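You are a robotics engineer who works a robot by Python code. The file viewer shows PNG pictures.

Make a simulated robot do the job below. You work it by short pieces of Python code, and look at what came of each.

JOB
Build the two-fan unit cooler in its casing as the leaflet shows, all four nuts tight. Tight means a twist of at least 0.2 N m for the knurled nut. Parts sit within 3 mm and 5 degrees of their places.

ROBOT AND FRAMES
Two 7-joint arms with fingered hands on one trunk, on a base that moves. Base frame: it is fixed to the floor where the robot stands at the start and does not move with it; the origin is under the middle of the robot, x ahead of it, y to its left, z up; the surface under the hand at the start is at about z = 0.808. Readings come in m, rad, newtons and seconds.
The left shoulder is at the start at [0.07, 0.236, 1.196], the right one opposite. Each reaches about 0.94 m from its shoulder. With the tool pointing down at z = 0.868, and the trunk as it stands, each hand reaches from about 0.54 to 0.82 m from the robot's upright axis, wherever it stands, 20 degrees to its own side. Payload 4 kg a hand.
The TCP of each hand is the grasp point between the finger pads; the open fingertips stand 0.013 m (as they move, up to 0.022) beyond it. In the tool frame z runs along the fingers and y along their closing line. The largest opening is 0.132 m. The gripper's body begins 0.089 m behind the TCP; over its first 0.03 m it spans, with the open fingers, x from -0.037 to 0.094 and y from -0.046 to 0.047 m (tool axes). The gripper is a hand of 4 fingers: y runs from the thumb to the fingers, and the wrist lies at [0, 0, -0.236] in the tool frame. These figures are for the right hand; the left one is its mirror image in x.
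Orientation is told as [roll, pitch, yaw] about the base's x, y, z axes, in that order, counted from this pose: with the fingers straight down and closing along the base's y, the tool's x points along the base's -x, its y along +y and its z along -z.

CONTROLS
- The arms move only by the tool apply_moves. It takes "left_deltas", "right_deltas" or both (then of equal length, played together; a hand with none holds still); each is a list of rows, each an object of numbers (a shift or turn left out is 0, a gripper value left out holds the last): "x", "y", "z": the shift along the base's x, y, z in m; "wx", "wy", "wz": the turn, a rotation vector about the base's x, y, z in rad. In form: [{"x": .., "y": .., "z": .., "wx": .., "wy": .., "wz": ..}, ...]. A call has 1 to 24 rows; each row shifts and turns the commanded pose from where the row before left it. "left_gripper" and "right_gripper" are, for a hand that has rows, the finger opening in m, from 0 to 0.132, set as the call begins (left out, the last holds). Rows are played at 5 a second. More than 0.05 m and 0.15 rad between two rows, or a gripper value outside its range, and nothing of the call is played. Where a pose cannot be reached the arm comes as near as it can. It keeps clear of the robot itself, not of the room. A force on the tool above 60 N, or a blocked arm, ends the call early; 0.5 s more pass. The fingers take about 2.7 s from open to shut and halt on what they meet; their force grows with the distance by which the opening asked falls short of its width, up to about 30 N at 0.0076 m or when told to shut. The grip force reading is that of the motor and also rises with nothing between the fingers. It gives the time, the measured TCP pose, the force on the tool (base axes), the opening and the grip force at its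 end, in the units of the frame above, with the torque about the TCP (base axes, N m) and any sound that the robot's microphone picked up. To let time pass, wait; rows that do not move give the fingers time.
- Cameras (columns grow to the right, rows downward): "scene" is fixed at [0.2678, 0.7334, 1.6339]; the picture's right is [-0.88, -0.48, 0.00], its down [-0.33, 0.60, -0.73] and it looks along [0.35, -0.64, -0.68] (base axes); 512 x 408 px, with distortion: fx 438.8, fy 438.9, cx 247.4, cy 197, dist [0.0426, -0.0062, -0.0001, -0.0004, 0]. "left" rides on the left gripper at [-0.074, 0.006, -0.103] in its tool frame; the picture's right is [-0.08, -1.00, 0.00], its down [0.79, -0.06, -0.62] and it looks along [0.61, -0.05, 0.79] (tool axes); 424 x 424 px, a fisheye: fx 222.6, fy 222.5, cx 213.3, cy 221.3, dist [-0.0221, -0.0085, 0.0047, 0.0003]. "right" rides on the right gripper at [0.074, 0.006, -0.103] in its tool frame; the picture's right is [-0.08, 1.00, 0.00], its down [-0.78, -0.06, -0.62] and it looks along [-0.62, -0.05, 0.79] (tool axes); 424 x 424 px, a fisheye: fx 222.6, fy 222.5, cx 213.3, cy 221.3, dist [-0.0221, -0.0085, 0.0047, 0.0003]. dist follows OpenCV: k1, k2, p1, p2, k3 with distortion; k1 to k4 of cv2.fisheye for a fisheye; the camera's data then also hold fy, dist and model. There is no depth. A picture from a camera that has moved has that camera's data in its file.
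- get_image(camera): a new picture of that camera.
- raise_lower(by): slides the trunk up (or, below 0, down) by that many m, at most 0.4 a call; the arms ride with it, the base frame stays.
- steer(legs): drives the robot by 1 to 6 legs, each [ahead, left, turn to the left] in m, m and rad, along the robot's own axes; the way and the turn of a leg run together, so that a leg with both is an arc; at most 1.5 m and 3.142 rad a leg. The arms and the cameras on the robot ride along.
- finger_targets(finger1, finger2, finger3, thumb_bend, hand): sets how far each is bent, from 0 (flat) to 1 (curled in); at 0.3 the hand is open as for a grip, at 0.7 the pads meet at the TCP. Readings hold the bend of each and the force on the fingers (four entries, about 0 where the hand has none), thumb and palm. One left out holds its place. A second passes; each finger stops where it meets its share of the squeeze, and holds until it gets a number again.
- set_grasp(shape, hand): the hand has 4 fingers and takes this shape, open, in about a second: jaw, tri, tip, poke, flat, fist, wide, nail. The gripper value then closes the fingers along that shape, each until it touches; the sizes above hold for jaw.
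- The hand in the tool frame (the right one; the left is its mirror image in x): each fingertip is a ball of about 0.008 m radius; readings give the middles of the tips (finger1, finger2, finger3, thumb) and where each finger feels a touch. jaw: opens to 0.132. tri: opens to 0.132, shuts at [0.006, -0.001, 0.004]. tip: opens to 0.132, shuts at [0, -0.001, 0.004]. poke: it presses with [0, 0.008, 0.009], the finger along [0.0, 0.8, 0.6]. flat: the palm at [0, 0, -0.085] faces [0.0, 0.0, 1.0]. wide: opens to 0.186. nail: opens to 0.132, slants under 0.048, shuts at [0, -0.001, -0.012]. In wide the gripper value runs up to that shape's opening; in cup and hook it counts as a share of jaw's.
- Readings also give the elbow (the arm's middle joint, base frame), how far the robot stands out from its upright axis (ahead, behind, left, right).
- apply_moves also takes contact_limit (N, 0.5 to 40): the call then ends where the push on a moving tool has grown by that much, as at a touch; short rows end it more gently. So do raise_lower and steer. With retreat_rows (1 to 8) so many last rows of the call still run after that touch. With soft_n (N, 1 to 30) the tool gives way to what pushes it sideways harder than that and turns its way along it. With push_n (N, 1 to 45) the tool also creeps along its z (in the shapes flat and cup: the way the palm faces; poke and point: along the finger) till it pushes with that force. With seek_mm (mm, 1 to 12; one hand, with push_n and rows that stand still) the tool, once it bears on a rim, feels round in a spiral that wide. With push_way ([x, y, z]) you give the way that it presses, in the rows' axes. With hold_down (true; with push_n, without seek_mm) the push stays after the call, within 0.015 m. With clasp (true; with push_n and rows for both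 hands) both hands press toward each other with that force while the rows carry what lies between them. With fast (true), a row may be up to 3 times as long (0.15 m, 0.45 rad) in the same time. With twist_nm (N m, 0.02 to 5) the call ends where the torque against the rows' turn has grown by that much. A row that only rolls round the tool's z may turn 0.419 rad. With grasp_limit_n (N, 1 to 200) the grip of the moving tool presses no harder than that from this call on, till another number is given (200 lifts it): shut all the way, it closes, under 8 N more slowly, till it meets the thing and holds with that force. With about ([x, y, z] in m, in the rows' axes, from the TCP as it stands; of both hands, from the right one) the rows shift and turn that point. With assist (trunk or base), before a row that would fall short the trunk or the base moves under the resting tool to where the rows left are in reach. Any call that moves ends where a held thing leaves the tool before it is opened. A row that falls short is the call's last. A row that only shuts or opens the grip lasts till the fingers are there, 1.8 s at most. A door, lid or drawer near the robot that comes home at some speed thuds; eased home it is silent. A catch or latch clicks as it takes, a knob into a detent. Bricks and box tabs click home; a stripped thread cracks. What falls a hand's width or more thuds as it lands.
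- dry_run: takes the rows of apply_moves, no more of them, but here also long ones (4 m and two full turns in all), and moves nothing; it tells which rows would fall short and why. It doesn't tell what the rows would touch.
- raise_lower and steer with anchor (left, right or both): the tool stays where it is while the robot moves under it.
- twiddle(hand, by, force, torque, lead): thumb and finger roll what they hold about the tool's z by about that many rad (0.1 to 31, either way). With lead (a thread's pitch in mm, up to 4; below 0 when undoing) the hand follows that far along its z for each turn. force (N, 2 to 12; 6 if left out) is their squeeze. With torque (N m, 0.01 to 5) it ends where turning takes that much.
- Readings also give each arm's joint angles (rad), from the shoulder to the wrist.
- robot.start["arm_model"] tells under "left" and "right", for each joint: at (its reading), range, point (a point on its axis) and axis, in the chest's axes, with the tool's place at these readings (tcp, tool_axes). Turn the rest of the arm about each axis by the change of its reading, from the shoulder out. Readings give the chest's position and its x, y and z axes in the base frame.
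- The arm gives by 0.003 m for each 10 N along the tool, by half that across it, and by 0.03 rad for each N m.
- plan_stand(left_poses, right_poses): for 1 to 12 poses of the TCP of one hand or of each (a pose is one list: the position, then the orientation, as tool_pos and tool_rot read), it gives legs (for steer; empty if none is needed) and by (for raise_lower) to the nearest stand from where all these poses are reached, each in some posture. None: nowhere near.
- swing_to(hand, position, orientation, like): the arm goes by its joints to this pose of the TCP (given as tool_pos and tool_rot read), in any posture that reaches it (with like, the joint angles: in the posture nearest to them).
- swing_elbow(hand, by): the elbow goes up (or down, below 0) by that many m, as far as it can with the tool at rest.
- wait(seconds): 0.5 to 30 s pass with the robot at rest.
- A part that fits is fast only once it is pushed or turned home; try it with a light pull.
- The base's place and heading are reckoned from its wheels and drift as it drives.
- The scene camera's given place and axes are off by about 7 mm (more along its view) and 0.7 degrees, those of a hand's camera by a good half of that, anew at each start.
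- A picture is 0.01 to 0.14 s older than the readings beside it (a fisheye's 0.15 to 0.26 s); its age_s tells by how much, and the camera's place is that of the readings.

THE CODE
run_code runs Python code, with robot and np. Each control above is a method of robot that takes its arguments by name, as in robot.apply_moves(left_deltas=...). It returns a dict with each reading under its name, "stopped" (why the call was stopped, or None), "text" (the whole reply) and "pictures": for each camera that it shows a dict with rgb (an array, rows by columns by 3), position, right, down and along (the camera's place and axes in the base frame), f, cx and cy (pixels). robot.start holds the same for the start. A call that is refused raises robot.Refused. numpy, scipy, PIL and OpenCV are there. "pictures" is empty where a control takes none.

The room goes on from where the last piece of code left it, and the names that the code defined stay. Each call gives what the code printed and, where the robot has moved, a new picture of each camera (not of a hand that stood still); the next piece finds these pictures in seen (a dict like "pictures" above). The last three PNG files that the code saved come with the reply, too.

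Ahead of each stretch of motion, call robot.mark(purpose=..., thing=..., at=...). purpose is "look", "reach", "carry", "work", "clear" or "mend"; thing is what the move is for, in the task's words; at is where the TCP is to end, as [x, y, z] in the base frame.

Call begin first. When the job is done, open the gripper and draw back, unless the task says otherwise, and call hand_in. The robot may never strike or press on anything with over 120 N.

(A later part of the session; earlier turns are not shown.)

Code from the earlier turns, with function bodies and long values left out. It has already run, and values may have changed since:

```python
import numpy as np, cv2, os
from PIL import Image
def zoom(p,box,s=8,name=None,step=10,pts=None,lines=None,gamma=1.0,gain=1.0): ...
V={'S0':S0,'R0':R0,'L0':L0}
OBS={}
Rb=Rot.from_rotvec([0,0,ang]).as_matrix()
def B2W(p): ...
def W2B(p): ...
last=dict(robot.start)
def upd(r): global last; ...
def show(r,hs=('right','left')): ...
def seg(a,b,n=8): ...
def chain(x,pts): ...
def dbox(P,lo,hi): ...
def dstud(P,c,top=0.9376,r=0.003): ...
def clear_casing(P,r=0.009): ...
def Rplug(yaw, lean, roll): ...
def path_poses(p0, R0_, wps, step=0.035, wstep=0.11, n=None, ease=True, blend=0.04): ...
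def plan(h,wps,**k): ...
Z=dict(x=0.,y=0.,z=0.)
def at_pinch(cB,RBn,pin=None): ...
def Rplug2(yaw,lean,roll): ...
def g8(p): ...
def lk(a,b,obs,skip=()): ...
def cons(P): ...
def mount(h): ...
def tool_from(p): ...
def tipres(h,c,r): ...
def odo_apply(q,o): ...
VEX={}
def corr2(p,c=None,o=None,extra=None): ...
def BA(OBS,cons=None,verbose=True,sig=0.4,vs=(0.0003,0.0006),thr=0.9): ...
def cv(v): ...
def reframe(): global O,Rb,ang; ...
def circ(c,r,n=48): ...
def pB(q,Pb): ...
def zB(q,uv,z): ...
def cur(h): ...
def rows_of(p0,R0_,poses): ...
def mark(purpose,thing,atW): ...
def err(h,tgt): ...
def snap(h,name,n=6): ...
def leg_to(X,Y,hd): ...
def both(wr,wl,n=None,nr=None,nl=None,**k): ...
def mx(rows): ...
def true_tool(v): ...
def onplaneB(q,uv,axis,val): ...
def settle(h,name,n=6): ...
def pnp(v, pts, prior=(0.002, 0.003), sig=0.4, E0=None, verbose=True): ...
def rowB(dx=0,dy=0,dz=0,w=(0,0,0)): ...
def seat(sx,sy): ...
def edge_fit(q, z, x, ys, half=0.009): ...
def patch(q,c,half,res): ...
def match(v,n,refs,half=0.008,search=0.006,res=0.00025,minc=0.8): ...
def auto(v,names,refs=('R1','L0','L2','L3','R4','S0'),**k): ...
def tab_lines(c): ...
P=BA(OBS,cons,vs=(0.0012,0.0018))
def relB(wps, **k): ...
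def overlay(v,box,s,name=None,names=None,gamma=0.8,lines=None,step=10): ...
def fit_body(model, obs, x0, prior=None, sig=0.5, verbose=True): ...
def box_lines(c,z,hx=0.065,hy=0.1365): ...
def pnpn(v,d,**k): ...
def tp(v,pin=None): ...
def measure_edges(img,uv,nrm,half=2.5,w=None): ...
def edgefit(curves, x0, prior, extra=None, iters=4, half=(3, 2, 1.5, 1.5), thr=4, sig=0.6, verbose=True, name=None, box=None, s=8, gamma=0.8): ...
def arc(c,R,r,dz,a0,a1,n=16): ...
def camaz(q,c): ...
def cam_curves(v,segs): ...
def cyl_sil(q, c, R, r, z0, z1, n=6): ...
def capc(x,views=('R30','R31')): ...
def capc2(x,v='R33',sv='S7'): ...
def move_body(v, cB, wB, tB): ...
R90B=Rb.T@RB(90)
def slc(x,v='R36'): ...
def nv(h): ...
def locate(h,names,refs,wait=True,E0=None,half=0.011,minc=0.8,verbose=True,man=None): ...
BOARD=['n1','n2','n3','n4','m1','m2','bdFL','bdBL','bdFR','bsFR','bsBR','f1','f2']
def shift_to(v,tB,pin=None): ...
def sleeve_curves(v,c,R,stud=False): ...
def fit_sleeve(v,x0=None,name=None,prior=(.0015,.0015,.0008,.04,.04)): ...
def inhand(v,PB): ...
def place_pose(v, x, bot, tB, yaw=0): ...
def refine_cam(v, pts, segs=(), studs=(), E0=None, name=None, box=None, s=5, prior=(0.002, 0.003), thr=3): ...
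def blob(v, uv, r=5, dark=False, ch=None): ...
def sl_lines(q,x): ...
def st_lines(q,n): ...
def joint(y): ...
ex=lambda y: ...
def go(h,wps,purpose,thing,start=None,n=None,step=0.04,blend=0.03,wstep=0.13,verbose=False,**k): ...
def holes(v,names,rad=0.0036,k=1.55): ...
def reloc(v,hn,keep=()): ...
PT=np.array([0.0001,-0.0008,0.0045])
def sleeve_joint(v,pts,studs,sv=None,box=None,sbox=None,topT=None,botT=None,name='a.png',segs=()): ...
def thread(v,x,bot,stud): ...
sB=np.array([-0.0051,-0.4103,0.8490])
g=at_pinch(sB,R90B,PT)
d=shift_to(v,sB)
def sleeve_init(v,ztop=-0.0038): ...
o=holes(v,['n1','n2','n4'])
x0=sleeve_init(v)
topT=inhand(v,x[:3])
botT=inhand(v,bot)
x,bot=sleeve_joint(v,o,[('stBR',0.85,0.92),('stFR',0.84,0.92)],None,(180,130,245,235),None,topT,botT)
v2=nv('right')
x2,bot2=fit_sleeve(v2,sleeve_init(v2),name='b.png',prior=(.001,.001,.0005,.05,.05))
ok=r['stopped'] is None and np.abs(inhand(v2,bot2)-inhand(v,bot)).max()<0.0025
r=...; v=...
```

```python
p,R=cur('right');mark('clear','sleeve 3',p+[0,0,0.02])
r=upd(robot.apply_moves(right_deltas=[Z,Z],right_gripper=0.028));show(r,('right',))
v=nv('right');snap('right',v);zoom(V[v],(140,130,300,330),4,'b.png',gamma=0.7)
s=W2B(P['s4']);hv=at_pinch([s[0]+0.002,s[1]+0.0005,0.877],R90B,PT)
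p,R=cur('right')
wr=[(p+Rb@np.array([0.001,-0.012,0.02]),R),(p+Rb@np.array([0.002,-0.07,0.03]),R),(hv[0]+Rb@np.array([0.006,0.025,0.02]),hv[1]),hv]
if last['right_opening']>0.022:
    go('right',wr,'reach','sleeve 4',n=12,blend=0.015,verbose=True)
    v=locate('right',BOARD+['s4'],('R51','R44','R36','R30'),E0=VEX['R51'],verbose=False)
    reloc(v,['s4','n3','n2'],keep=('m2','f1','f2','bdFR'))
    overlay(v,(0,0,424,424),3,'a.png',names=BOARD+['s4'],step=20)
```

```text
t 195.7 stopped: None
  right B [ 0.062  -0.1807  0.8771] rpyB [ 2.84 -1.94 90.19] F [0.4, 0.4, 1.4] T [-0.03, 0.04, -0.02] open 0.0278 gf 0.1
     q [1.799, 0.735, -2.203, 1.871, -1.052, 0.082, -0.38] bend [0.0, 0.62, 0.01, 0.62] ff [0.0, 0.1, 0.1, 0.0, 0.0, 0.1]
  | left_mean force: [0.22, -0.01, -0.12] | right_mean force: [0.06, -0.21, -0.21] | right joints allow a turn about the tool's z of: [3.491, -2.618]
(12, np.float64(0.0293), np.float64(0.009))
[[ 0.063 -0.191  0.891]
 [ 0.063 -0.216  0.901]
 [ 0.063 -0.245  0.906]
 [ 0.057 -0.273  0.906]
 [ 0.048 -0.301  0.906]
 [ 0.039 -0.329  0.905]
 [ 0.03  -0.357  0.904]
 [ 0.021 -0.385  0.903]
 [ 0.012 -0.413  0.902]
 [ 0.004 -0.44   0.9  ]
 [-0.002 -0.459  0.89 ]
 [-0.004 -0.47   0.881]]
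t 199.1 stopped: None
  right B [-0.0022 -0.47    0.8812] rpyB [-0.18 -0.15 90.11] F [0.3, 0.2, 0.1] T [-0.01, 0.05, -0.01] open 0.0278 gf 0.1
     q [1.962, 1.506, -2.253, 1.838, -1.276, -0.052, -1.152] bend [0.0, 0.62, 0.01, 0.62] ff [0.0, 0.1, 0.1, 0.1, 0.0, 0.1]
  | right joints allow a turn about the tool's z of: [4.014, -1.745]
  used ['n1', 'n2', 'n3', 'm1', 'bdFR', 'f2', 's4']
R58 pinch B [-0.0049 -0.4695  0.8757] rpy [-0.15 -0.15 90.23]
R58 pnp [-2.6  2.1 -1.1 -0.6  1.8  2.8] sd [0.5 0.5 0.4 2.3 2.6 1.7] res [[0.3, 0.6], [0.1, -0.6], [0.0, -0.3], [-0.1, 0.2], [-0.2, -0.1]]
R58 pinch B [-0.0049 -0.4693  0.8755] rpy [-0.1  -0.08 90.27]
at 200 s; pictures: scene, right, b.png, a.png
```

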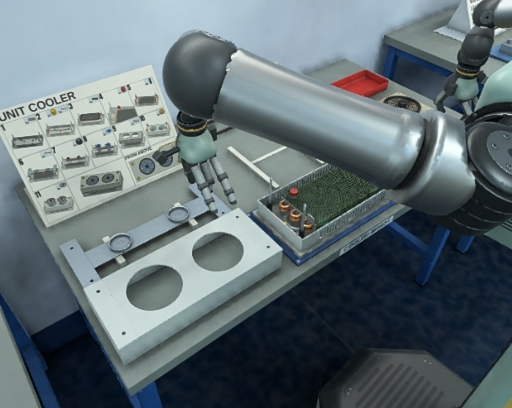

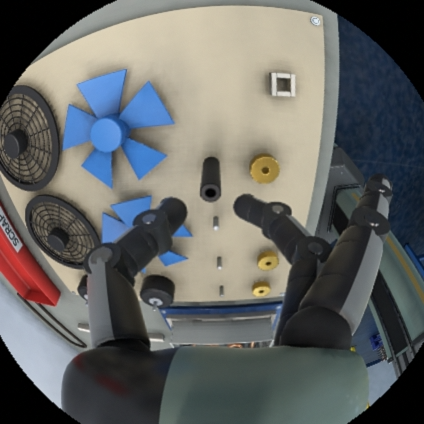

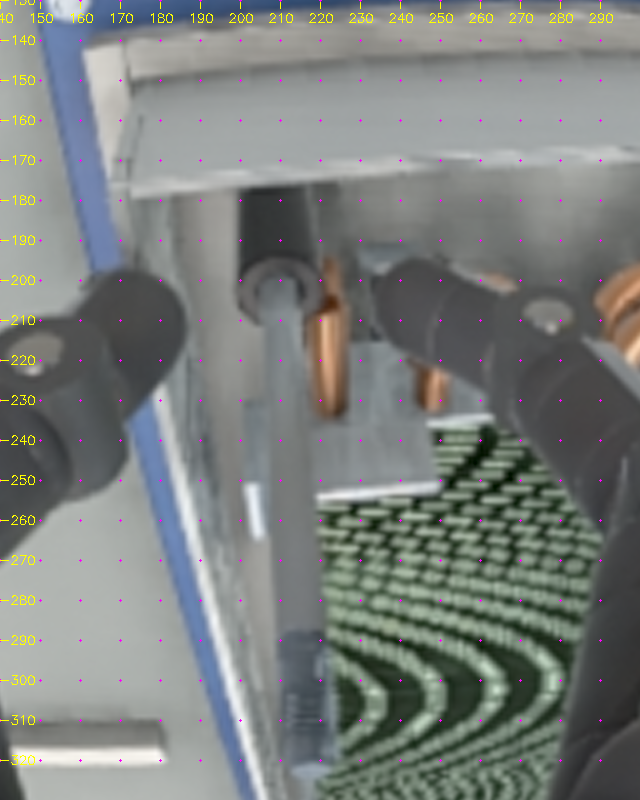

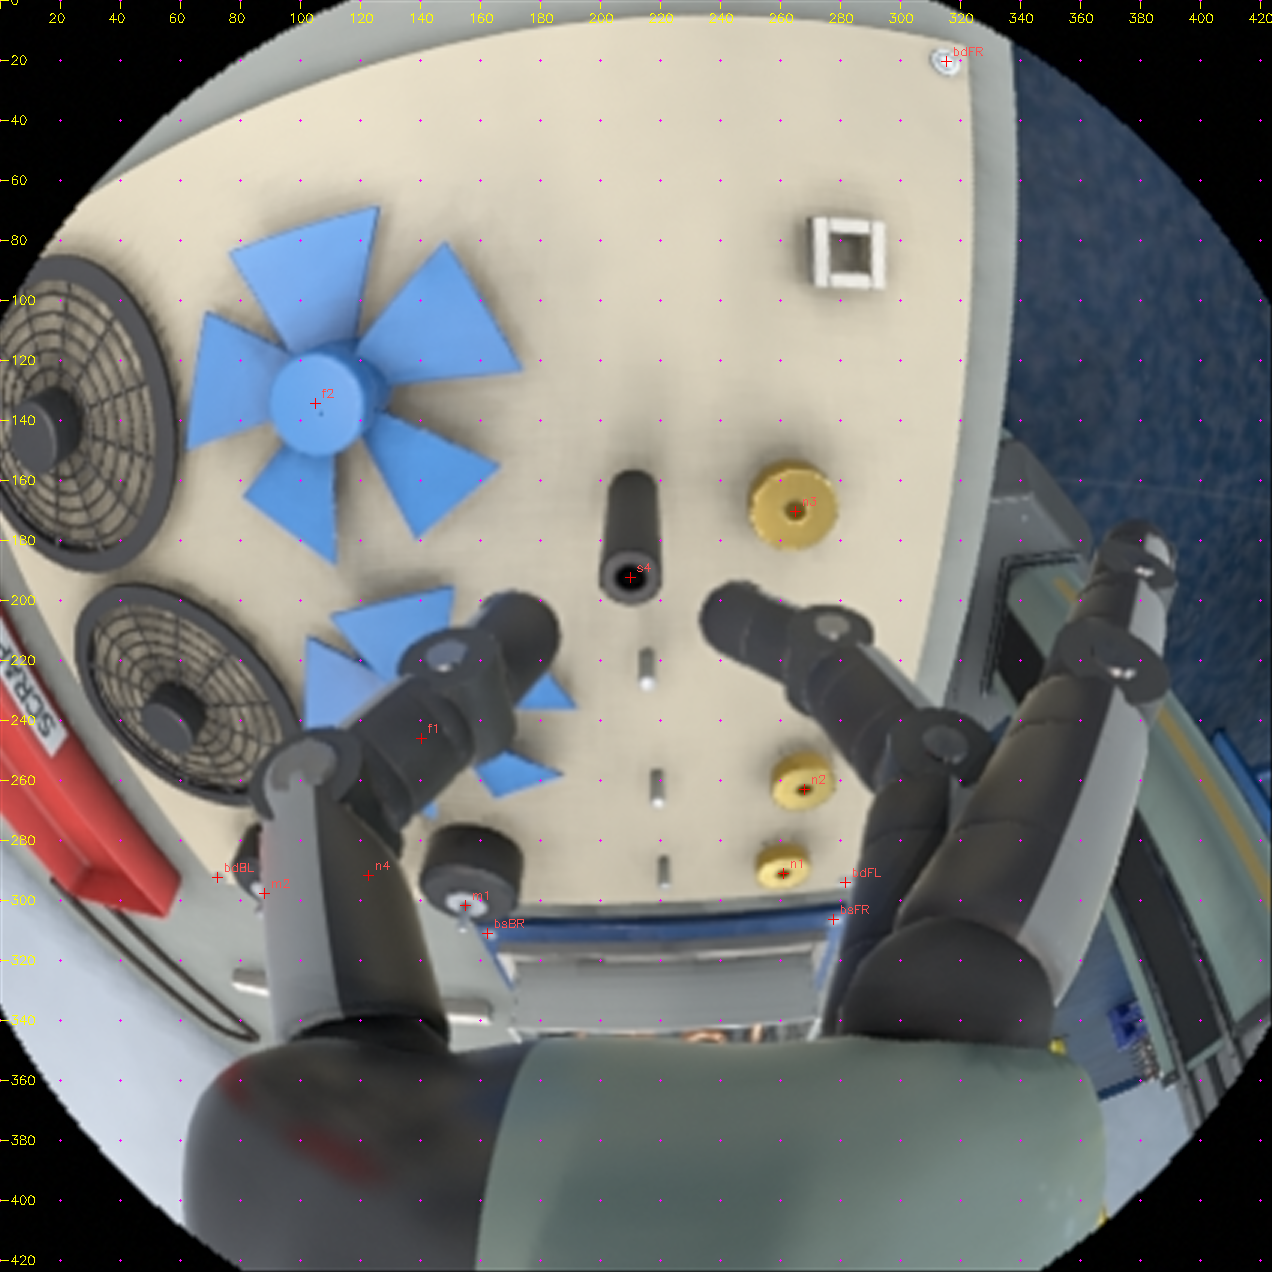

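```python
PT=np.array([0.0007,-0.0008,0.0045])
sB=np.array([-0.0051,-0.4701,0.8490])
g=at_pinch(sB+[0,-0.0005,0],R90B,PT)
go('right',[g],'reach','sleeve 4',start=true_tool(v),n=3)
v=locate('right',BOARD+['s4'],(v,'R51'),E0=VEX[v],verbose=False,wait=False)
reloc(v,['s4','n3','n2','n1'],keep=('m1','f2','bdFR'))
d=shift_to(v,sB);print(d)
if np.abs(d).max()<0.003:
    r=upd(robot.apply_moves(right_deltas=[rowB(*d),Z,Z,Z,Z,Z],right_gripper=0.0,grasp_limit_n=10));show(r,('right',))
    v=locate('right',BOARD,(v,'R51'),E0=VEX[v],wait=False,verbose=False)
    reloc(v,['n3','n2','n1'],keep=('m1','f2','bdFR'));print(last['right_fingertips'])
    x,bot=fit_sleeve(v,sleeve_init(v),name='b.png',prior=(.001,.001,.0005,.05,.05))
    if last['right_finger forces'][1]>2 and np.abs(x[3:]).max()<0.09:
        s=W2B(P['stFR']);hv=place_pose(v,x,bot,[s[0]-0.0005,s[1]+0.001,0.9446+0.005])
        p,R=true_tool(v);topT=inhand(v,x[:3]);botT=inhand(v,bot)
        wr=[(p+[0,0,0.05],R),(B2W(np.array([-0.005,-0.33,0.955])),R),(hv[0]+Rb@np.array([0.012,-0.035,0.008]),hv[1]),hv]
        mark('carry','sleeve 4',hv[0]-[0,0,0.12])
        go('right',wr,None,None,start=(p,R),n=14,blend=0.025,verbose=True)
        v=locate('right',BOARD+['stopB','stopF'],('R54','R36','R37','R44','R26'),E0=VEX['R54'])
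        overlay(v,(0,0,424,424),3.5,'a.png',step=20,names=[n for n in P if n[:2] in('bs','st','wB','wF','bd','pl','ca','n1','n2','n3','n4','m1','m2','ch','bh')])
```

```text
(3, np.float64(0.0129), np.float64(0.003))
t 200.7 stopped: None
  right B [-0.0044 -0.4705  0.856 ] rpyB [ 0.23  0.14 89.67] F [0.7, 0.2, 1.2] T [-0.02, -0.03, 0.01] open 0.0278 gf 0.0
     q [1.894, 1.471, -2.279, 1.808, -1.19, -0.061, -1.145] bend [0.0, 0.62, 0.01, 0.62] ff [0.0, 0.0, 0.1, 0.1, 0.1, 0.0]
  | right joints allow a turn about the tool's z of: [4.014, -1.745]
  used ['n1', 'n2', 'n3', 'f2', 's4']
R59 pinch B [-0.0061 -0.4705  0.849 ] rpy [ 0.32  0.24 89.87]
R59 pnp [-2.1  1.7 -2.4 -0.7  0.1  2.4] sd [0.4 0.4 0.4 1.9 2.6 1.7] res [[-0.1, 0.4], [-0.1, -0.4], [0.2, 0.1], [-0.0, -0.1], [0.1, -0.1]]
R59 pinch B [-0.0063 -0.4706  0.849 ] rpy [ 0.22  0.18 89.81]
[ 0.0012  0.0005 -0.    ]
t 202.4 stopped: None
  right B [-0.0005 -0.4709  0.8549] rpyB [ 0.21  0.14 89.67] F [0.5, -0.1, -0.1] T [0.02, -0.02, 0.0] open 0.012 gf 4.2
     q [1.888, 1.464, -2.278, 1.805, -1.185, -0.059, -1.141] bend [0.15, 0.67, 0.13, 0.67] ff [0.0, 4.4, 0.0, 0.0, 4.6, 0.0]
  | left_mean force: [0.02, -0.06, 0.04] | right_mean force: [0.21, -0.03, 0.11] | right_touch: [-, [0.0024, 0.0082, 0.0049], -, [0.0001, -0.0064, 0.0029]] | right joints allow a turn about the tool's z of: [4.014, -1.745]
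  used ['n1', 'n3', 'm2', 'f2']
R60 pinch B [-0.0039 -0.4694  0.8485] rpy [ 0.21  0.2  89.7 ]
R60 pnp [-2.8  4.  -1.9 -1.5  0.5  1.4] sd [0.5 0.4 0.5 2.2 2.9 1.8] res [[-0.0, 0.3], [0.2, -0.1], [-0.1, -0.2], [-0.0, -0.1]]
R60 pinch B [-0.004  -0.4693  0.8484] rpy [ 0.2   0.22 89.75]
[[0.0228, 0.0892, -0.0019], [-0.0003, 0.014, 0.0054], [-0.0232, 0.0905, -0.0023], [-0.0004, -0.0139, 0.003]]
x [  -5.3 -469.5  856.5   20.   -20.7] sd [0.1 0.4 0.5 5.2 3.6]
 per curve (n,mean,rms) [(10, 0.02, 0.16), (24, -0.16, 0.23), (16, -0.02, 0.1), (8, -0.03, 0.17), (8, 0.11, 0.19)]
top [-0.0053 -0.4695  0.8565] bottom [-0.0043 -0.4685  0.8071] tilt deg [ 1.15 -1.19] in tool: top [ 0.0009  0.0006 -0.0036] bot [-0.0003 -0.0006  0.0458]
(14, np.float64(0.0288), np.float64(0.006))
[[-0.005 -0.469  0.87 ]
 [-0.005 -0.464  0.896]
 [-0.005 -0.445  0.912]
 [-0.005 -0.418  0.922]
 [-0.005 -0.391  0.932]
 [-0.005 -0.364  0.942]
 [-0.006 -0.337  0.952]
 [-0.012 -0.311  0.963]
 [-0.021 -0.286  0.973]
 [-0.03  -0.261  0.983]
 [-0.04  -0.236  0.994]
 [-0.049 -0.21   1.   ]
 [-0.056 -0.189  0.998]
 [-0.06  -0.177  0.995]]
t 206.4 stopped: None
  right B [-0.0576 -0.1763  0.9991] rpyB [ 0.93  1.22 89.44] F [-0.1, 0.4, -0.4] T [0.0, -0.01, 0.0] open 0.0111 gf 7.3
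     q [2.077, 0.857, -2.044, 2.426, -1.297, 0.169, 0.052] bend [0.26, 0.67, 0.27, 0.67] ff [0.0, 5.8, 0.0, 0.0, 5.9, 0.0]
  | right_touch: [-, [0.0012, 0.0083, 0.0049], -, [0.0001, -0.0069, 0.0041]] | right joints allow a turn about the tool's z of: [2.967, -2.967]
R61 pnp [-1.9  0.6 -0.7 -2.   1.1  0.7] sd [0.8 0.8 0.7 2.7 2.4 1.4] res [[0.4, -0.1], [0.1, 0.2], [0.0, 0.0], [0.0, 0.0], [-0.4, 0.2], [-1.2, 0.2], [-0.1, 0.0], [0.3, -0.2], [0.2, -0.2]]
  used ['n1', 'n2', 'n4', 'm1', 'm2', 'bdFL', 'bdBL', 'bsFR', 'bsBR']
R61 pinch B [-0.0593 -0.1775  0.9941] rpy [ 0.92  1.36 89.48]
at 207 s; pictures: scene, right, b.png, a.png
```

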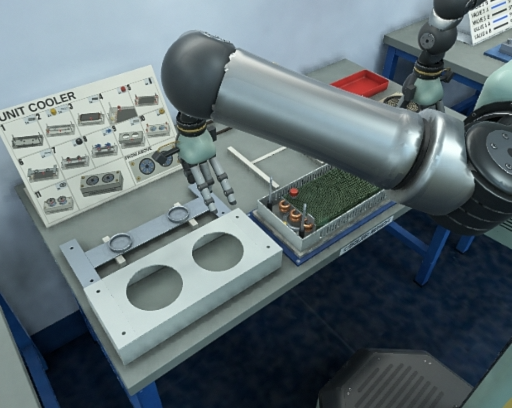

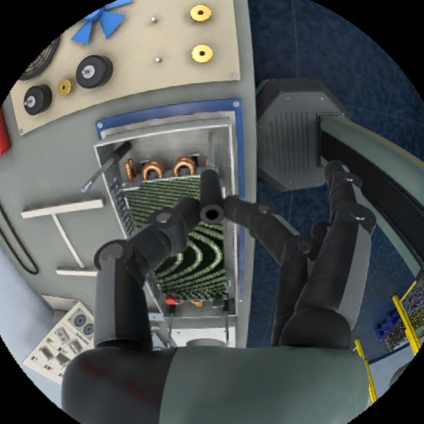

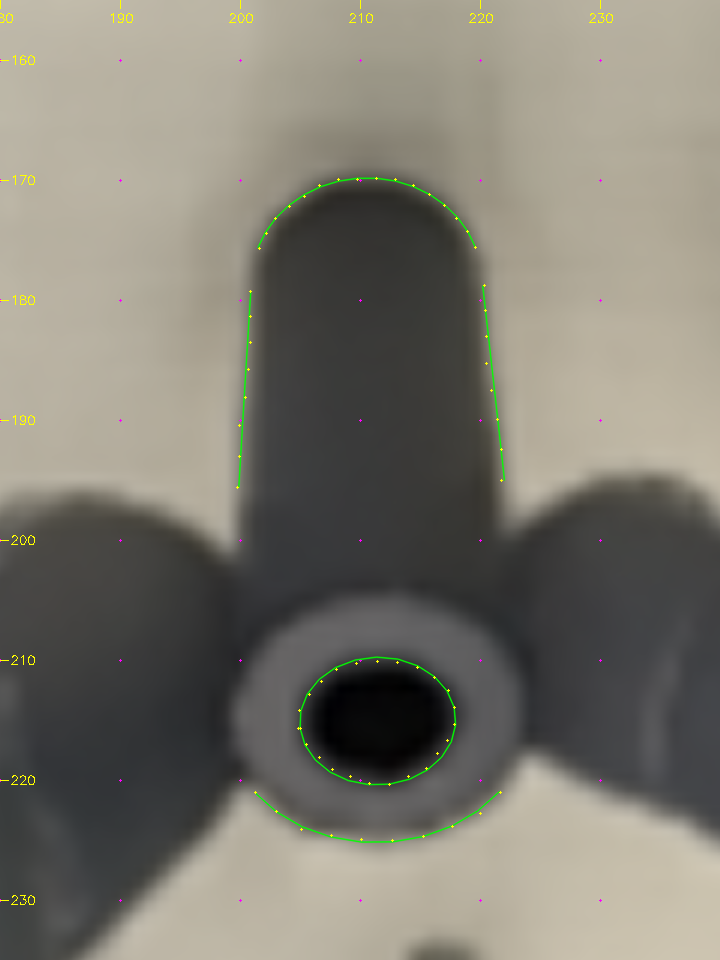

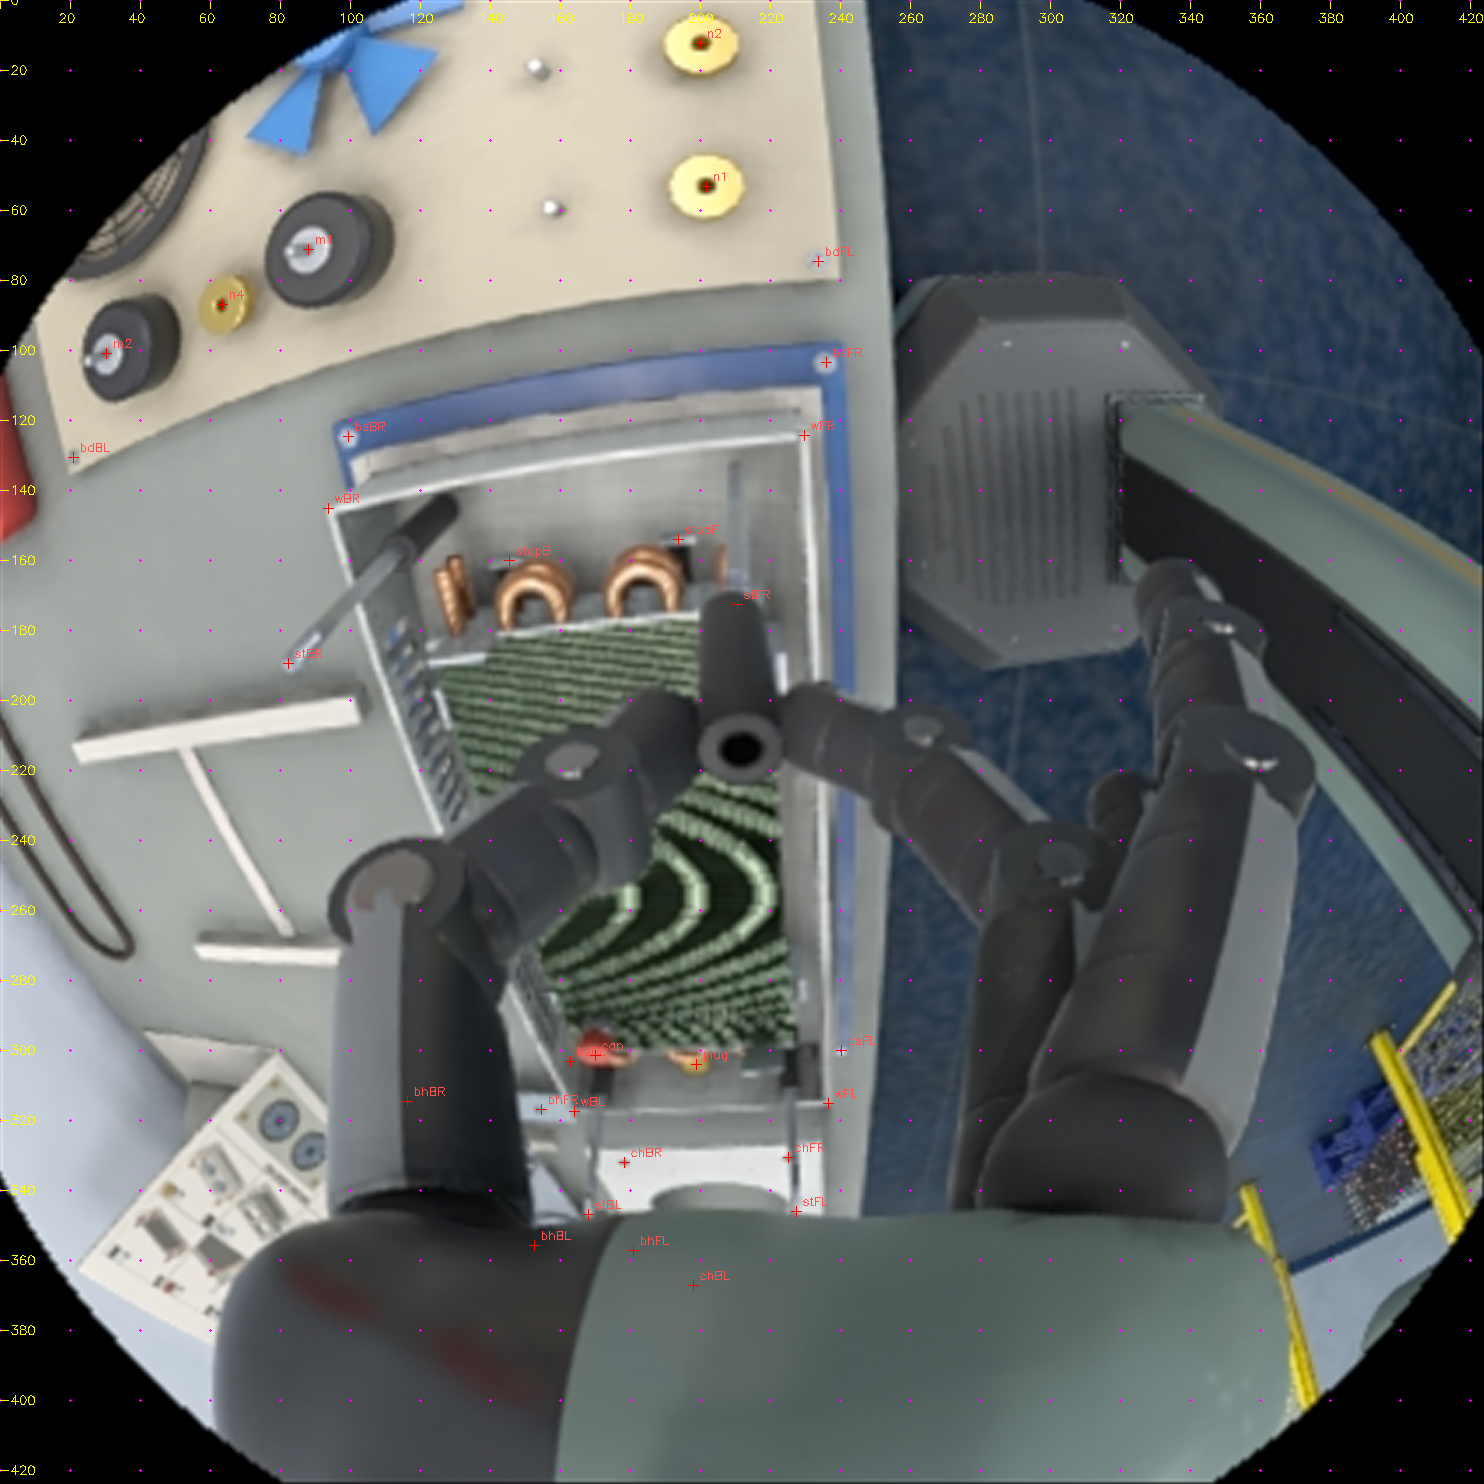

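```python
o=dict(OBS[v]);o.pop('bdFL',None);o.update(holes(v,['n1','n4']))
o.update(dict(bsBR=blob(v,(99.5,124.7),4.5),bsFR=blob(v,(235.8,103.5),5),chBR=blob(v,(178.3,332),3,True),stBR=(83.0,189.6)))
pnpn(v,o);tp(v)
x,bot=fit_sleeve(v,sleeve_init(v),prior=(.001,.001,.0005,.05,.05))
topT=inhand(v,x[:3]);botT=inhand(v,bot)
x,bot=sleeve_joint(v,o,[('stFR',0.86,0.92),('stBR',0.875,0.92)],None,(180,130,245,235),None,topT,botT)
print('offset',(W2B(P['stFR'])-bot).round(4))
```

```text
R61 pnp [-1.8  0.2 -0.5 -1.   1.9  1. ] sd [0.7 0.6 0.5 1.7 2.1 1.2] res [[0.1, 0.2], [0.2, 0.3], [0.2, -0.0], [0.1, 0.1], [-0.4, 0.2], [-0.1, 0.1], [0.0, -0.3], [0.2, -0.4], [0.3, -0.3], [-0.4, -0.0]]
R61 pinch B [-0.0591 -0.1778  0.9943] rpy [ 0.99  1.33 89.5 ]
x [ -60.5 -178.4 1002.4   -2.6  -31.9] sd [0.1 0.4 0.5 5.3 4.2]
 per curve (n,mean,rms) [(8, 0.24, 0.37), (24, -0.21, 0.3), (16, -0.05, 0.3), (8, -0.37, 0.44), (8, 0.03, 0.66)]
top [-0.0605 -0.1784  1.0024] bottom [-0.0589 -0.1785  0.9531] tilt deg [-0.15 -1.83] in tool: top [ 0.0015  0.0007 -0.0036] bot [ 0.0005 -0.0017  0.0458]
x [ -60.5 -178.4 1002.2   -3.3  -32.2   -1.9   -0.1   -0.6   -0.7    1.3    0.8] sd [0.3 0.5 0.8 5.8 4.6 0.5 0.5 0.6 1.8 2.  1.4]
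 per curve (n,mean,rms) [(9, 0.23, 0.36), (24, -0.21, 0.29), (16, -0.04, 0.3), (8, -0.37, 0.42), (8, 0.01, 0.67), (8, 0.13, 0.49), (8, -0.04, 0.45), (8, -0.16, 0.59), (7, -0.0, 0.3)]
R61 pinch B [-0.0591 -0.178   0.9943] rpy [ 0.97  1.29 89.49]
 pts {'n1': [0.2, 0.2], 'n2': [0.2, 0.3], 'n4': [0.3, 0.0], 'm1': [0.1, 0.2], 'm2': [-0.4, 0.3], 'bdBL': [-0.1, 0.2], 'bsFR': [0.1, -0.2], 'bsBR': [0.3, -0.3], 'chBR': [0.3, -0.4], 'stBR': [-0.3, 0.1]}
bottom [-0.0589 -0.1786  0.9528] tilt [-0.19 -1.84] in tool [ 0.0013  0.0007 -0.0033] [ 0.0004 -0.0017  0.046 ]
offset [-0.0014 -0.0001 -0.0084]
at 207 s; pictures: a.png
```

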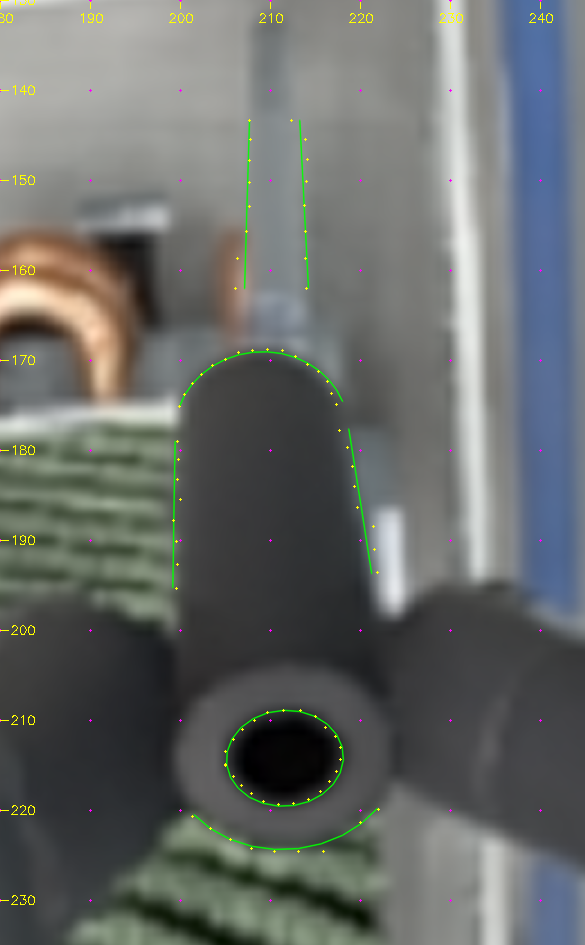

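```python
r=thread(v,x,bot,'stFR')
v2=nv('right');snap('right',v2);VEX[v2]=VEX[v].copy()
x2,bot2=fit_sleeve(v2,sleeve_init(v2),name='b.png',prior=(.001,.001,.0005,.05,.05))
ok=r['stopped'] is None and np.abs(inhand(v2,bot2)-inhand(v,bot)).max()<0.0025
print(ok)
if ok:
    rows=[rowB(0,0,-0.008)]+[rowB(0,0,-0.013)]*6+[rowB(0,0,-0.008),rowB(0,0,-0.003)]
    r=upd(robot.apply_moves(right_deltas=rows));show(r,('right',))
    v=nv('right');snap('right',v);VEX[v]=VEX[v2].copy()
    zoom(V[v],(140,130,300,330),6,'a.png',gamma=0.7)
```

```text
t 208.6 stopped: stopped in row 6 (right hand): the force on the tool changed by as much as was asked; the commanded pose now lies on the row's line, as far along as the tool got
  right B [-0.0565 -0.1788  0.9909] rpyB [ 2.57  1.17 89.55] F [0.7, 0.1, 0.3] T [-0.01, -0.03, 0.02] open 0.0122 gf 10.2
     q [2.075, 0.857, -2.075, 2.402, -1.278, 0.18, 0.023] bend [0.26, 0.67, 0.27, 0.67] ff [0.1, 8.8, 0.0, 0.0, 9.1, 0.0]
  | right_touch: [-, [0.0006, 0.0084, 0.0042], -, [-0.0001, -0.0061, 0.003]] | right joints allow a turn about the tool's z of: [2.967, -2.967] | stopped in row 6 (right hand): the force on the tool changed by as much as was asked; the commanded pose now lies on the row's line, as far along as the tool got
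x [ -58.8 -180.7  994.1   -9.5   -4.1] sd [0.1 0.3 0.4 5.3 4. ]
 per curve (n,mean,rms) [(10, 0.56, 0.81), (24, -0.26, 0.37), (16, -0.02, 0.24), (7, -0.15, 0.5), (8, 0.08, 0.54)]
top [-0.0588 -0.1807  0.9941] bottom [-0.0586 -0.1812  0.9447] tilt deg [-0.54 -0.24] in tool: top [ 0.001   0.0006 -0.0038] bot [ 0.0004 -0.0019  0.0456]
False
at 209 s; pictures: scene, right, b.png
```

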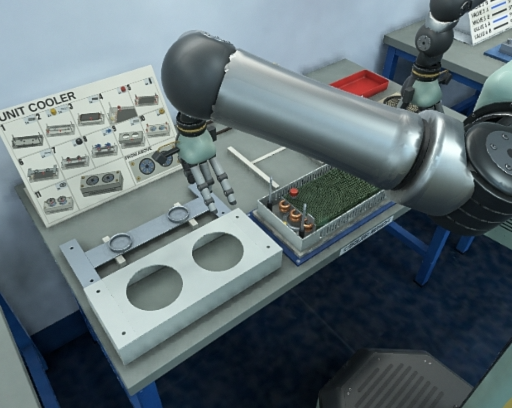

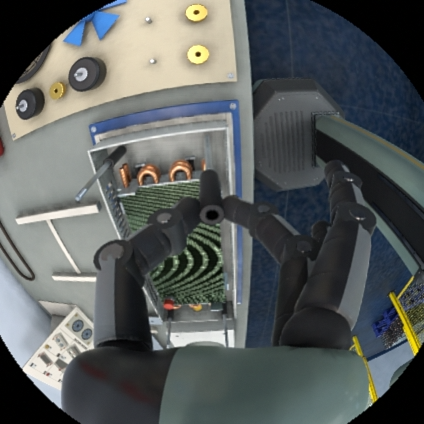

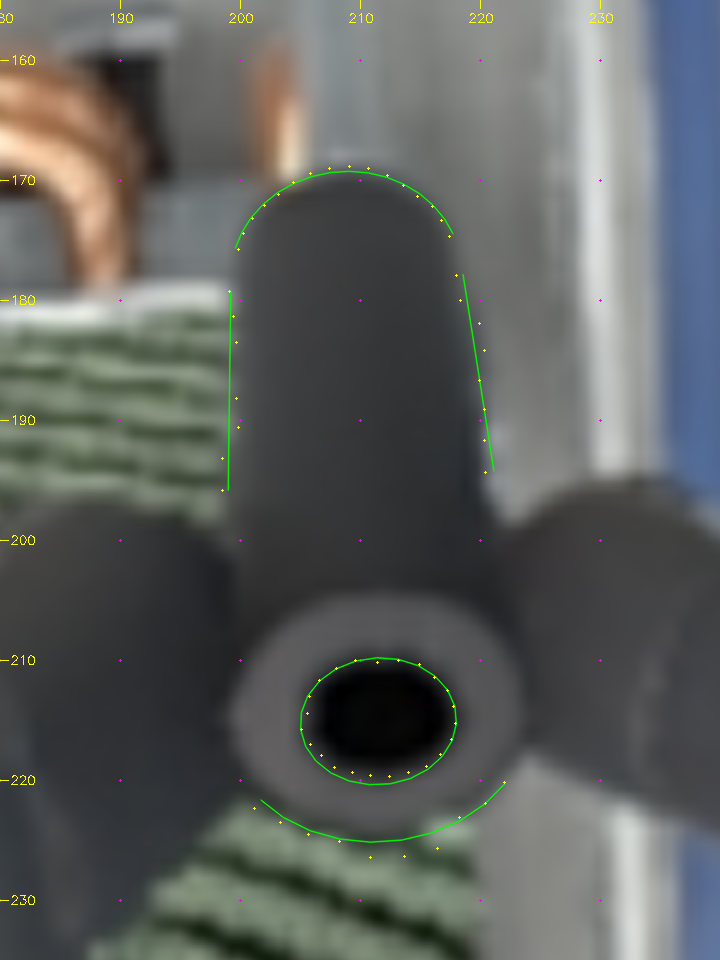

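```python
v=v2
o=auto(v,list(OBS['R61']),refs=('R61',),half=0.011);print(list(o));pnpn(v,o,E0=VEX['R61']);tp(v)
x,bot=fit_sleeve(v,sleeve_init(v),prior=(.001,.001,.0005,.05,.05))
x,bot=sleeve_joint(v,o,[('stFR',0.86,0.91),('stBR',0.875,0.92)],None,(180,130,245,235),None,inhand(v,x[:3]),inhand(v,bot))
print('offset',(W2B(P['stFR'])-bot).round(4))
```

```text
['n1', 'n2', 'n4', 'm1', 'm2', 'bdBL', 'bsFR', 'bsBR', 'chBR', 'stBR']
R62 pnp [-1.6  1.6  1.8 -0.6  5.8 -0.9] sd [0.8 0.6 0.7 1.9 2.7 1.3] res [[-0.0, 0.1], [0.2, 0.5], [0.4, -0.3], [0.5, -0.0], [-0.1, -0.1], [-0.1, 0.2], [-0.3, -0.4], [0.3, -0.7], [0.3, -0.3], [-1.8, 1.7]]
R62 pinch B [-0.0584 -0.1791  0.988 ] rpy [ 2.86  1.34 89.51]
x [ -59.4 -179.2  996.3  -10.9    0. ] sd [0.1 0.3 0.4 5.3 4. ]
 per curve (n,mean,rms) [(9, 0.49, 0.73), (24, -0.26, 0.36), (16, -0.03, 0.23), (7, -0.14, 0.5), (8, 0.08, 0.54)]
top [-0.0594 -0.1792  0.9963] bottom [-0.0594 -0.1798  0.9469] tilt deg [-0.63  0.  ] in tool: top [ 0.001   0.0006 -0.0037] bot [ 0.0004 -0.0019  0.0456]
x [ -60.2 -180.2  995.7   -8.6   -3.2   -3.     0.8    1.     0.9    1.7   -0.3] sd [0.3 0.6 0.9 5.9 4.6 0.6 0.6 0.8 2.1 2.5 1.2]
 per curve (n,mean,rms) [(10, 0.57, 0.82), (24, -0.24, 0.36), (16, -0.02, 0.24), (7, -0.15, 0.51), (8, 0.07, 0.54), (8, 0.54, 0.68), (8, -0.05, 0.2), (8, -0.27, 0.65), (8, -0.27, 0.55)]
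R62 pinch B [-0.0591 -0.1801  0.9874] rpy [ 2.69  1.17 89.54]
 pts {'n1': [-0.1, 0.4], 'n2': [0.1, 0.6], 'n4': [0.3, -0.0], 'm1': [0.2, 0.3], 'm2': [-0.2, 0.2], 'bdBL': [0.0, 0.3], 'bsFR': [-0.2, 0.0], 'bsBR': [0.3, -0.5], 'chBR': [0.1, -0.7], 'stBR': [-2.0, 2.6]}
bottom [-0.06   -0.1806  0.9463] tilt [-0.49 -0.18] in tool [ 0.0009  0.0006 -0.0037] [ 0.0004 -0.0019  0.0457]
offset [-0.0003  0.002  -0.0019]
at 209 s; pictures: a.png
```

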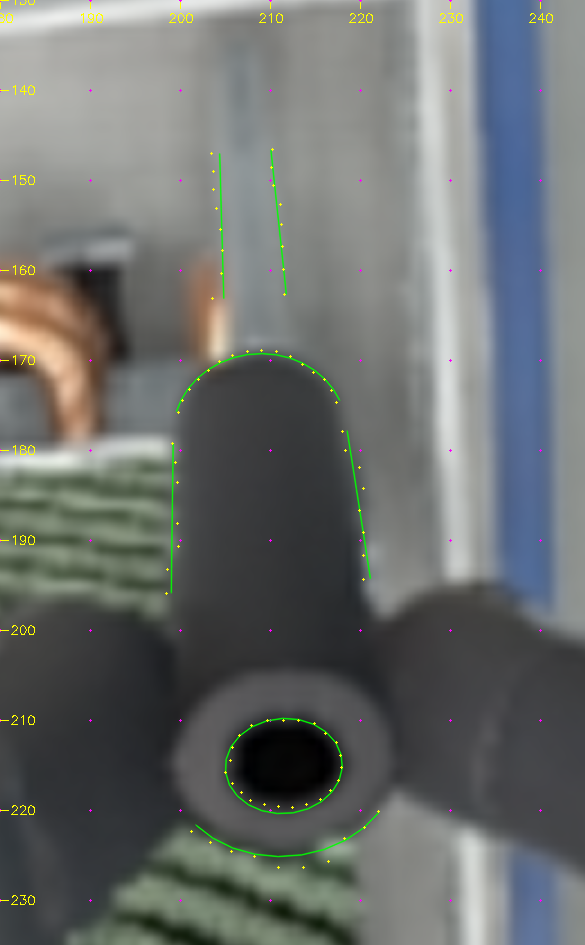

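```python
o.pop('stBR');pnpn(v,o,E0=VEX['R61'])
x,bot=fit_sleeve(v,sleeve_init(v),prior=(.001,.001,.0005,.05,.05))
x,bot=sleeve_joint(v,o,[('stFR',0.86,0.91),('stBR',0.875,0.92)],None,(180,130,245,235),None,inhand(v,x[:3]),inhand(v,bot),name=None)
d=W2B(P['stFR'])-bot;print('offset',d.round(4))
rows=[rowB(d[0],d[1],0),rowB(0,0,-0.001)]+[rowB(0,0,-0.002)]*3+[rowB(0,0,-0.004)]*3
r=upd(robot.apply_moves(right_deltas=rows,contact_limit=2.5));show(r,('right',))
v2=nv('right');snap('right',v2);VEX[v2]=VEX[v].copy()
x2,bot2=fit_sleeve(v2,sleeve_init(v2),name='b.png',prior=(.001,.001,.0005,.05,.05))
ok=r['stopped'] is None and np.abs(inhand(v2,bot2)-inhand(v,bot)).max()<0.0025
print(ok)
if ok:
    rows=[rowB(0,0,-0.008)]+[rowB(0,0,-0.013)]*6+[rowB(0,0,-0.007),rowB(0,0,-0.003)]
    r=upd(robot.apply_moves(right_deltas=rows));show(r,('right',))
    v=nv('right');snap('right',v);VEX[v]=VEX[v2].copy()
    zoom(V[v],(140,130,300,330),6,'a.png',gamma=0.7)
```

```text
R62 pnp [-3.1  1.7 -0.1 -1.7  0.6 -0.1] sd [0.7 0.6 0.6 1.9 2.3 1.2] res [[-0.0, 0.1], [0.2, 0.2], [0.1, -0.1], [-0.0, 0.1], [-0.4, 0.1], [-0.1, 0.2], [-0.0, -0.0], [0.1, -0.5], [0.0, -0.1]]
x [ -60.4 -179.7  994.5  -10.1   -5.3] sd [0.1 0.3 0.4 5.3 4. ]
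 per curve (n,mean,rms) [(10, 0.56, 0.81), (24, -0.25, 0.36), (16, -0.02, 0.24), (7, -0.15, 0.5), (8, 0.08, 0.54)]
top [-0.0604 -0.1797  0.9945] bottom [-0.0602 -0.1802  0.9451] tilt deg [-0.58 -0.3 ] in tool: top [ 0.001   0.0006 -0.0038] bot [ 0.0004 -0.0019  0.0456]
x [ -60.6 -180.3  994.5   -8.4   -6.    -3.7    1.    -0.2   -0.2   -0.8   -0.1] sd [0.3 0.5 0.8 5.8 4.5 0.6 0.5 0.7 1.9 2.1 1.3]
 per curve (n,mean,rms) [(10, 0.55, 0.79), (24, -0.24, 0.36), (16, -0.02, 0.24), (7, -0.15, 0.51), (8, 0.06, 0.52), (8, 0.48, 0.63), (8, -0.11, 0.23), (8, -0.41, 0.52), (8, -0.05, 0.29)]
R62 pinch B [-0.0595 -0.1802  0.9862] rpy [ 2.53  1.16 89.55]
 pts {'n1': [-0.0, 0.3], 'n2': [0.2, 0.3], 'n4': [0.1, 0.1], 'm1': [-0.0, 0.4], 'm2': [-0.4, 0.3], 'bdBL': [-0.1, 0.3], 'bsFR': [-0.0, 0.2], 'bsBR': [0.1, -0.3], 'chBR': [0.1, -0.4]}
bottom [-0.0603 -0.1807  0.9451] tilt [-0.48 -0.35] in tool [ 0.001   0.0006 -0.0037] [ 0.0004 -0.0019  0.0456]
offset [-0.0001  0.0021 -0.0007]
t 209.8 stopped: stopped in row 4 (right hand): the force on the tool changed by as much as was asked; the commanded pose now lies on the row's line, as far along as the tool got
  right B [-0.0575 -0.1767  0.99  ] rpyB [ 2.67  1.12 89.53] F [-0.3, 1.0, 0.7] T [0.0, 0.01, -0.01] open 0.0123 gf 10.0
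     q [2.072, 0.85, -2.072, 2.403, -1.278, 0.18, 0.031] bend [0.26, 0.67, 0.27, 0.67] ff [0.1, 8.7, 0.0, 0.1, 9.0, 0.1]
  | right_touch: [-, [0.0007, 0.0087, 0.005], -, [0.0003, -0.0058, 0.0027]] | right joints allow a turn about the tool's z of: [2.967, -2.967] | stopped in row 4 (right hand): the force on the tool changed by as much as was asked; the commanded pose now lies on the row's line, as far along as the tool got
x [ -61.7 -178.1  993.1   -8.6   -9.1] sd [0.1 0.5 0.6 5.9 4. ]
 per curve (n,mean,rms) [(7, 0.09, 0.19), (24, -0.28, 0.33), (16, -0.03, 0.24), (8, -0.45, 0.59), (8, 0.18, 0.29)]
top [-0.0617 -0.1781  0.9931] bottom [-0.0612 -0.1786  0.9437] tilt deg [-0.49 -0.52] in tool: top [ 0.0009  0.0007 -0.0033] bot [ 0.0004 -0.0021  0.046 ]
False
at 210 s; pictures: scene, b.png
```

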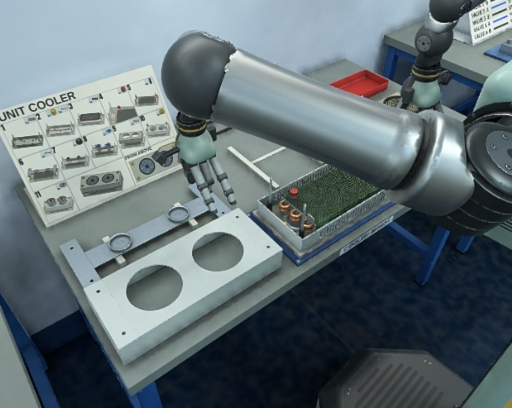

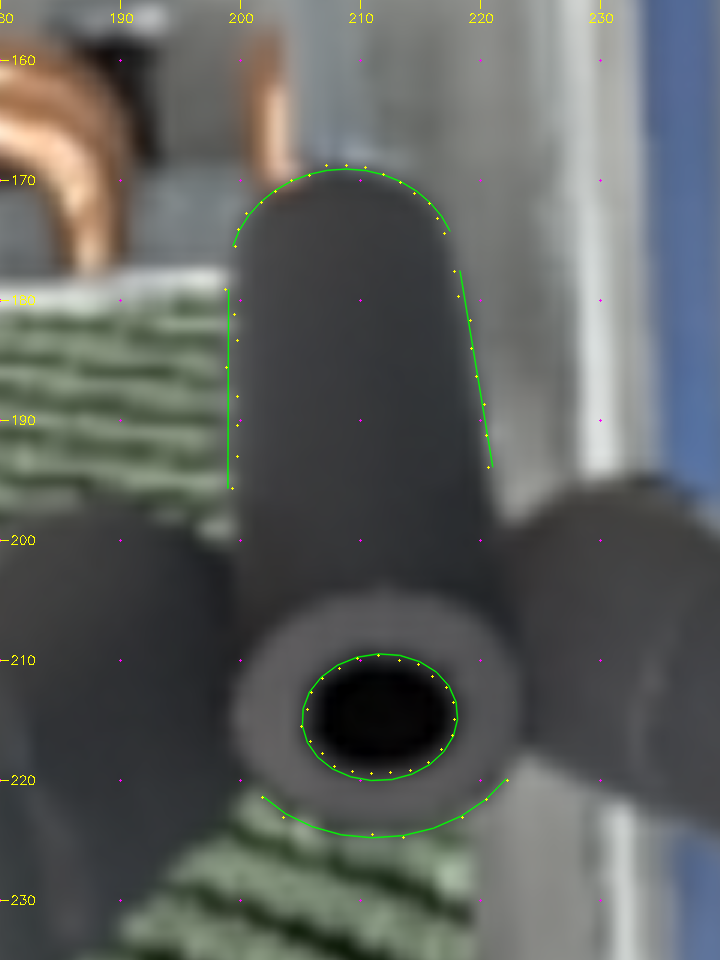

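```python
v=v2
o=auto(v,[n for n in OBS['R61'] if n!='stBR'],refs=('R61',),half=0.011);print(list(o));pnpn(v,o,E0=VEX['R62']);tp(v)
x,bot=fit_sleeve(v,sleeve_init(v),prior=(.001,.001,.0005,.05,.05))
x,bot=sleeve_joint(v,o,[('stFR',0.84,0.88),('stBR',0.875,0.92)],None,(180,130,245,235),None,inhand(v,x[:3]),inhand(v,bot),name=None)
d=W2B(P['stFR'])-bot;print('offset',d.round(4))
ims=[]
for w in('R61','R62',v):
    q=cv(w);ims.append(zoom(V[w],(190,125,230,185),14,step=5,gamma=1.6,gain=1.5,lines=st_lines(q,'stFR')+[(pB(q,arc(W2B(P['stFR']),np.eye(3),0.003,-0.02,0,360,20)),2)]))
a=np.hstack(ims)
b=np.hstack([zoom(V[w],(190,125,230,185),14,step=5,gamma=1.6,gain=1.5) for w in('R61','R62',v)])
Image.fromarray(np.vstack([a,b])).save('a.png')
```

```text
['n1', 'n2', 'n4', 'm1', 'm2', 'bdBL', 'bsFR', 'bsBR', 'chBR']
R63 pnp [-3.6  1.5  0.2 -2.9 -2.   0.1] sd [0.7 0.6 0.6 2.  2.3 1.2] res [[0.1, 0.2], [0.2, 0.1], [0.1, 0.0], [-0.1, 0.1], [-0.3, 0.1], [-0.2, 0.1], [-0.1, -0.1], [0.1, -0.5], [0.1, -0.1]]
R63 pinch B [-0.0604 -0.1778  0.9855] rpy [ 2.49  1.22 89.53]
x [ -61.6 -177.8  993.4  -10.8  -11.5] sd [0.1 0.5 0.6 6.  4. ]
 per curve (n,mean,rms) [(7, 0.08, 0.19), (24, -0.28, 0.34), (16, -0.03, 0.24), (8, -0.46, 0.6), (8, 0.18, 0.3)]
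top [-0.0616 -0.1778  0.9934] bottom [-0.061  -0.1784  0.944 ] tilt deg [-0.62 -0.66] in tool: top [ 0.0009  0.0006 -0.0033] bot [ 0.0004 -0.0021  0.046 ]
x [ -61.  -177.8  993.   -13.3   -9.5   -3.     0.7    0.3   -1.1   -0.6    0.1] sd [0.4 0.6 0.9 6.4 4.6 0.6 0.5 0.7 1.8 2.3 1.3]
 per curve (n,mean,rms) [(8, 0.09, 0.19), (24, -0.25, 0.31), (16, -0.02, 0.23), (8, -0.42, 0.57), (8, 0.18, 0.3), (8, -0.18, 0.21), (8, 0.24, 0.36), (8, -0.29, 0.38), (8, 0.07, 0.36)]
R63 pinch B [-0.0599 -0.1782  0.9857] rpy [ 2.61  1.16 89.54]
 pts {'n1': [0.3, 0.4], 'n2': [0.4, 0.2], 'n4': [0.1, 0.1], 'm1': [0.0, 0.2], 'm2': [-0.4, 0.2], 'bdBL': [-0.3, 0.3], 'bsFR': [-0.0, -0.0], 'bsBR': [0.2, -0.4], 'chBR': [0.2, -0.2]}
bottom [-0.0605 -0.1785  0.9436] tilt [-0.76 -0.54] in tool [ 0.0005  0.0006 -0.0027] [ 0.0001 -0.0021  0.0466]
offset [ 0.0002 -0.0002  0.0007]
at 210 s; pictures: a.png
```

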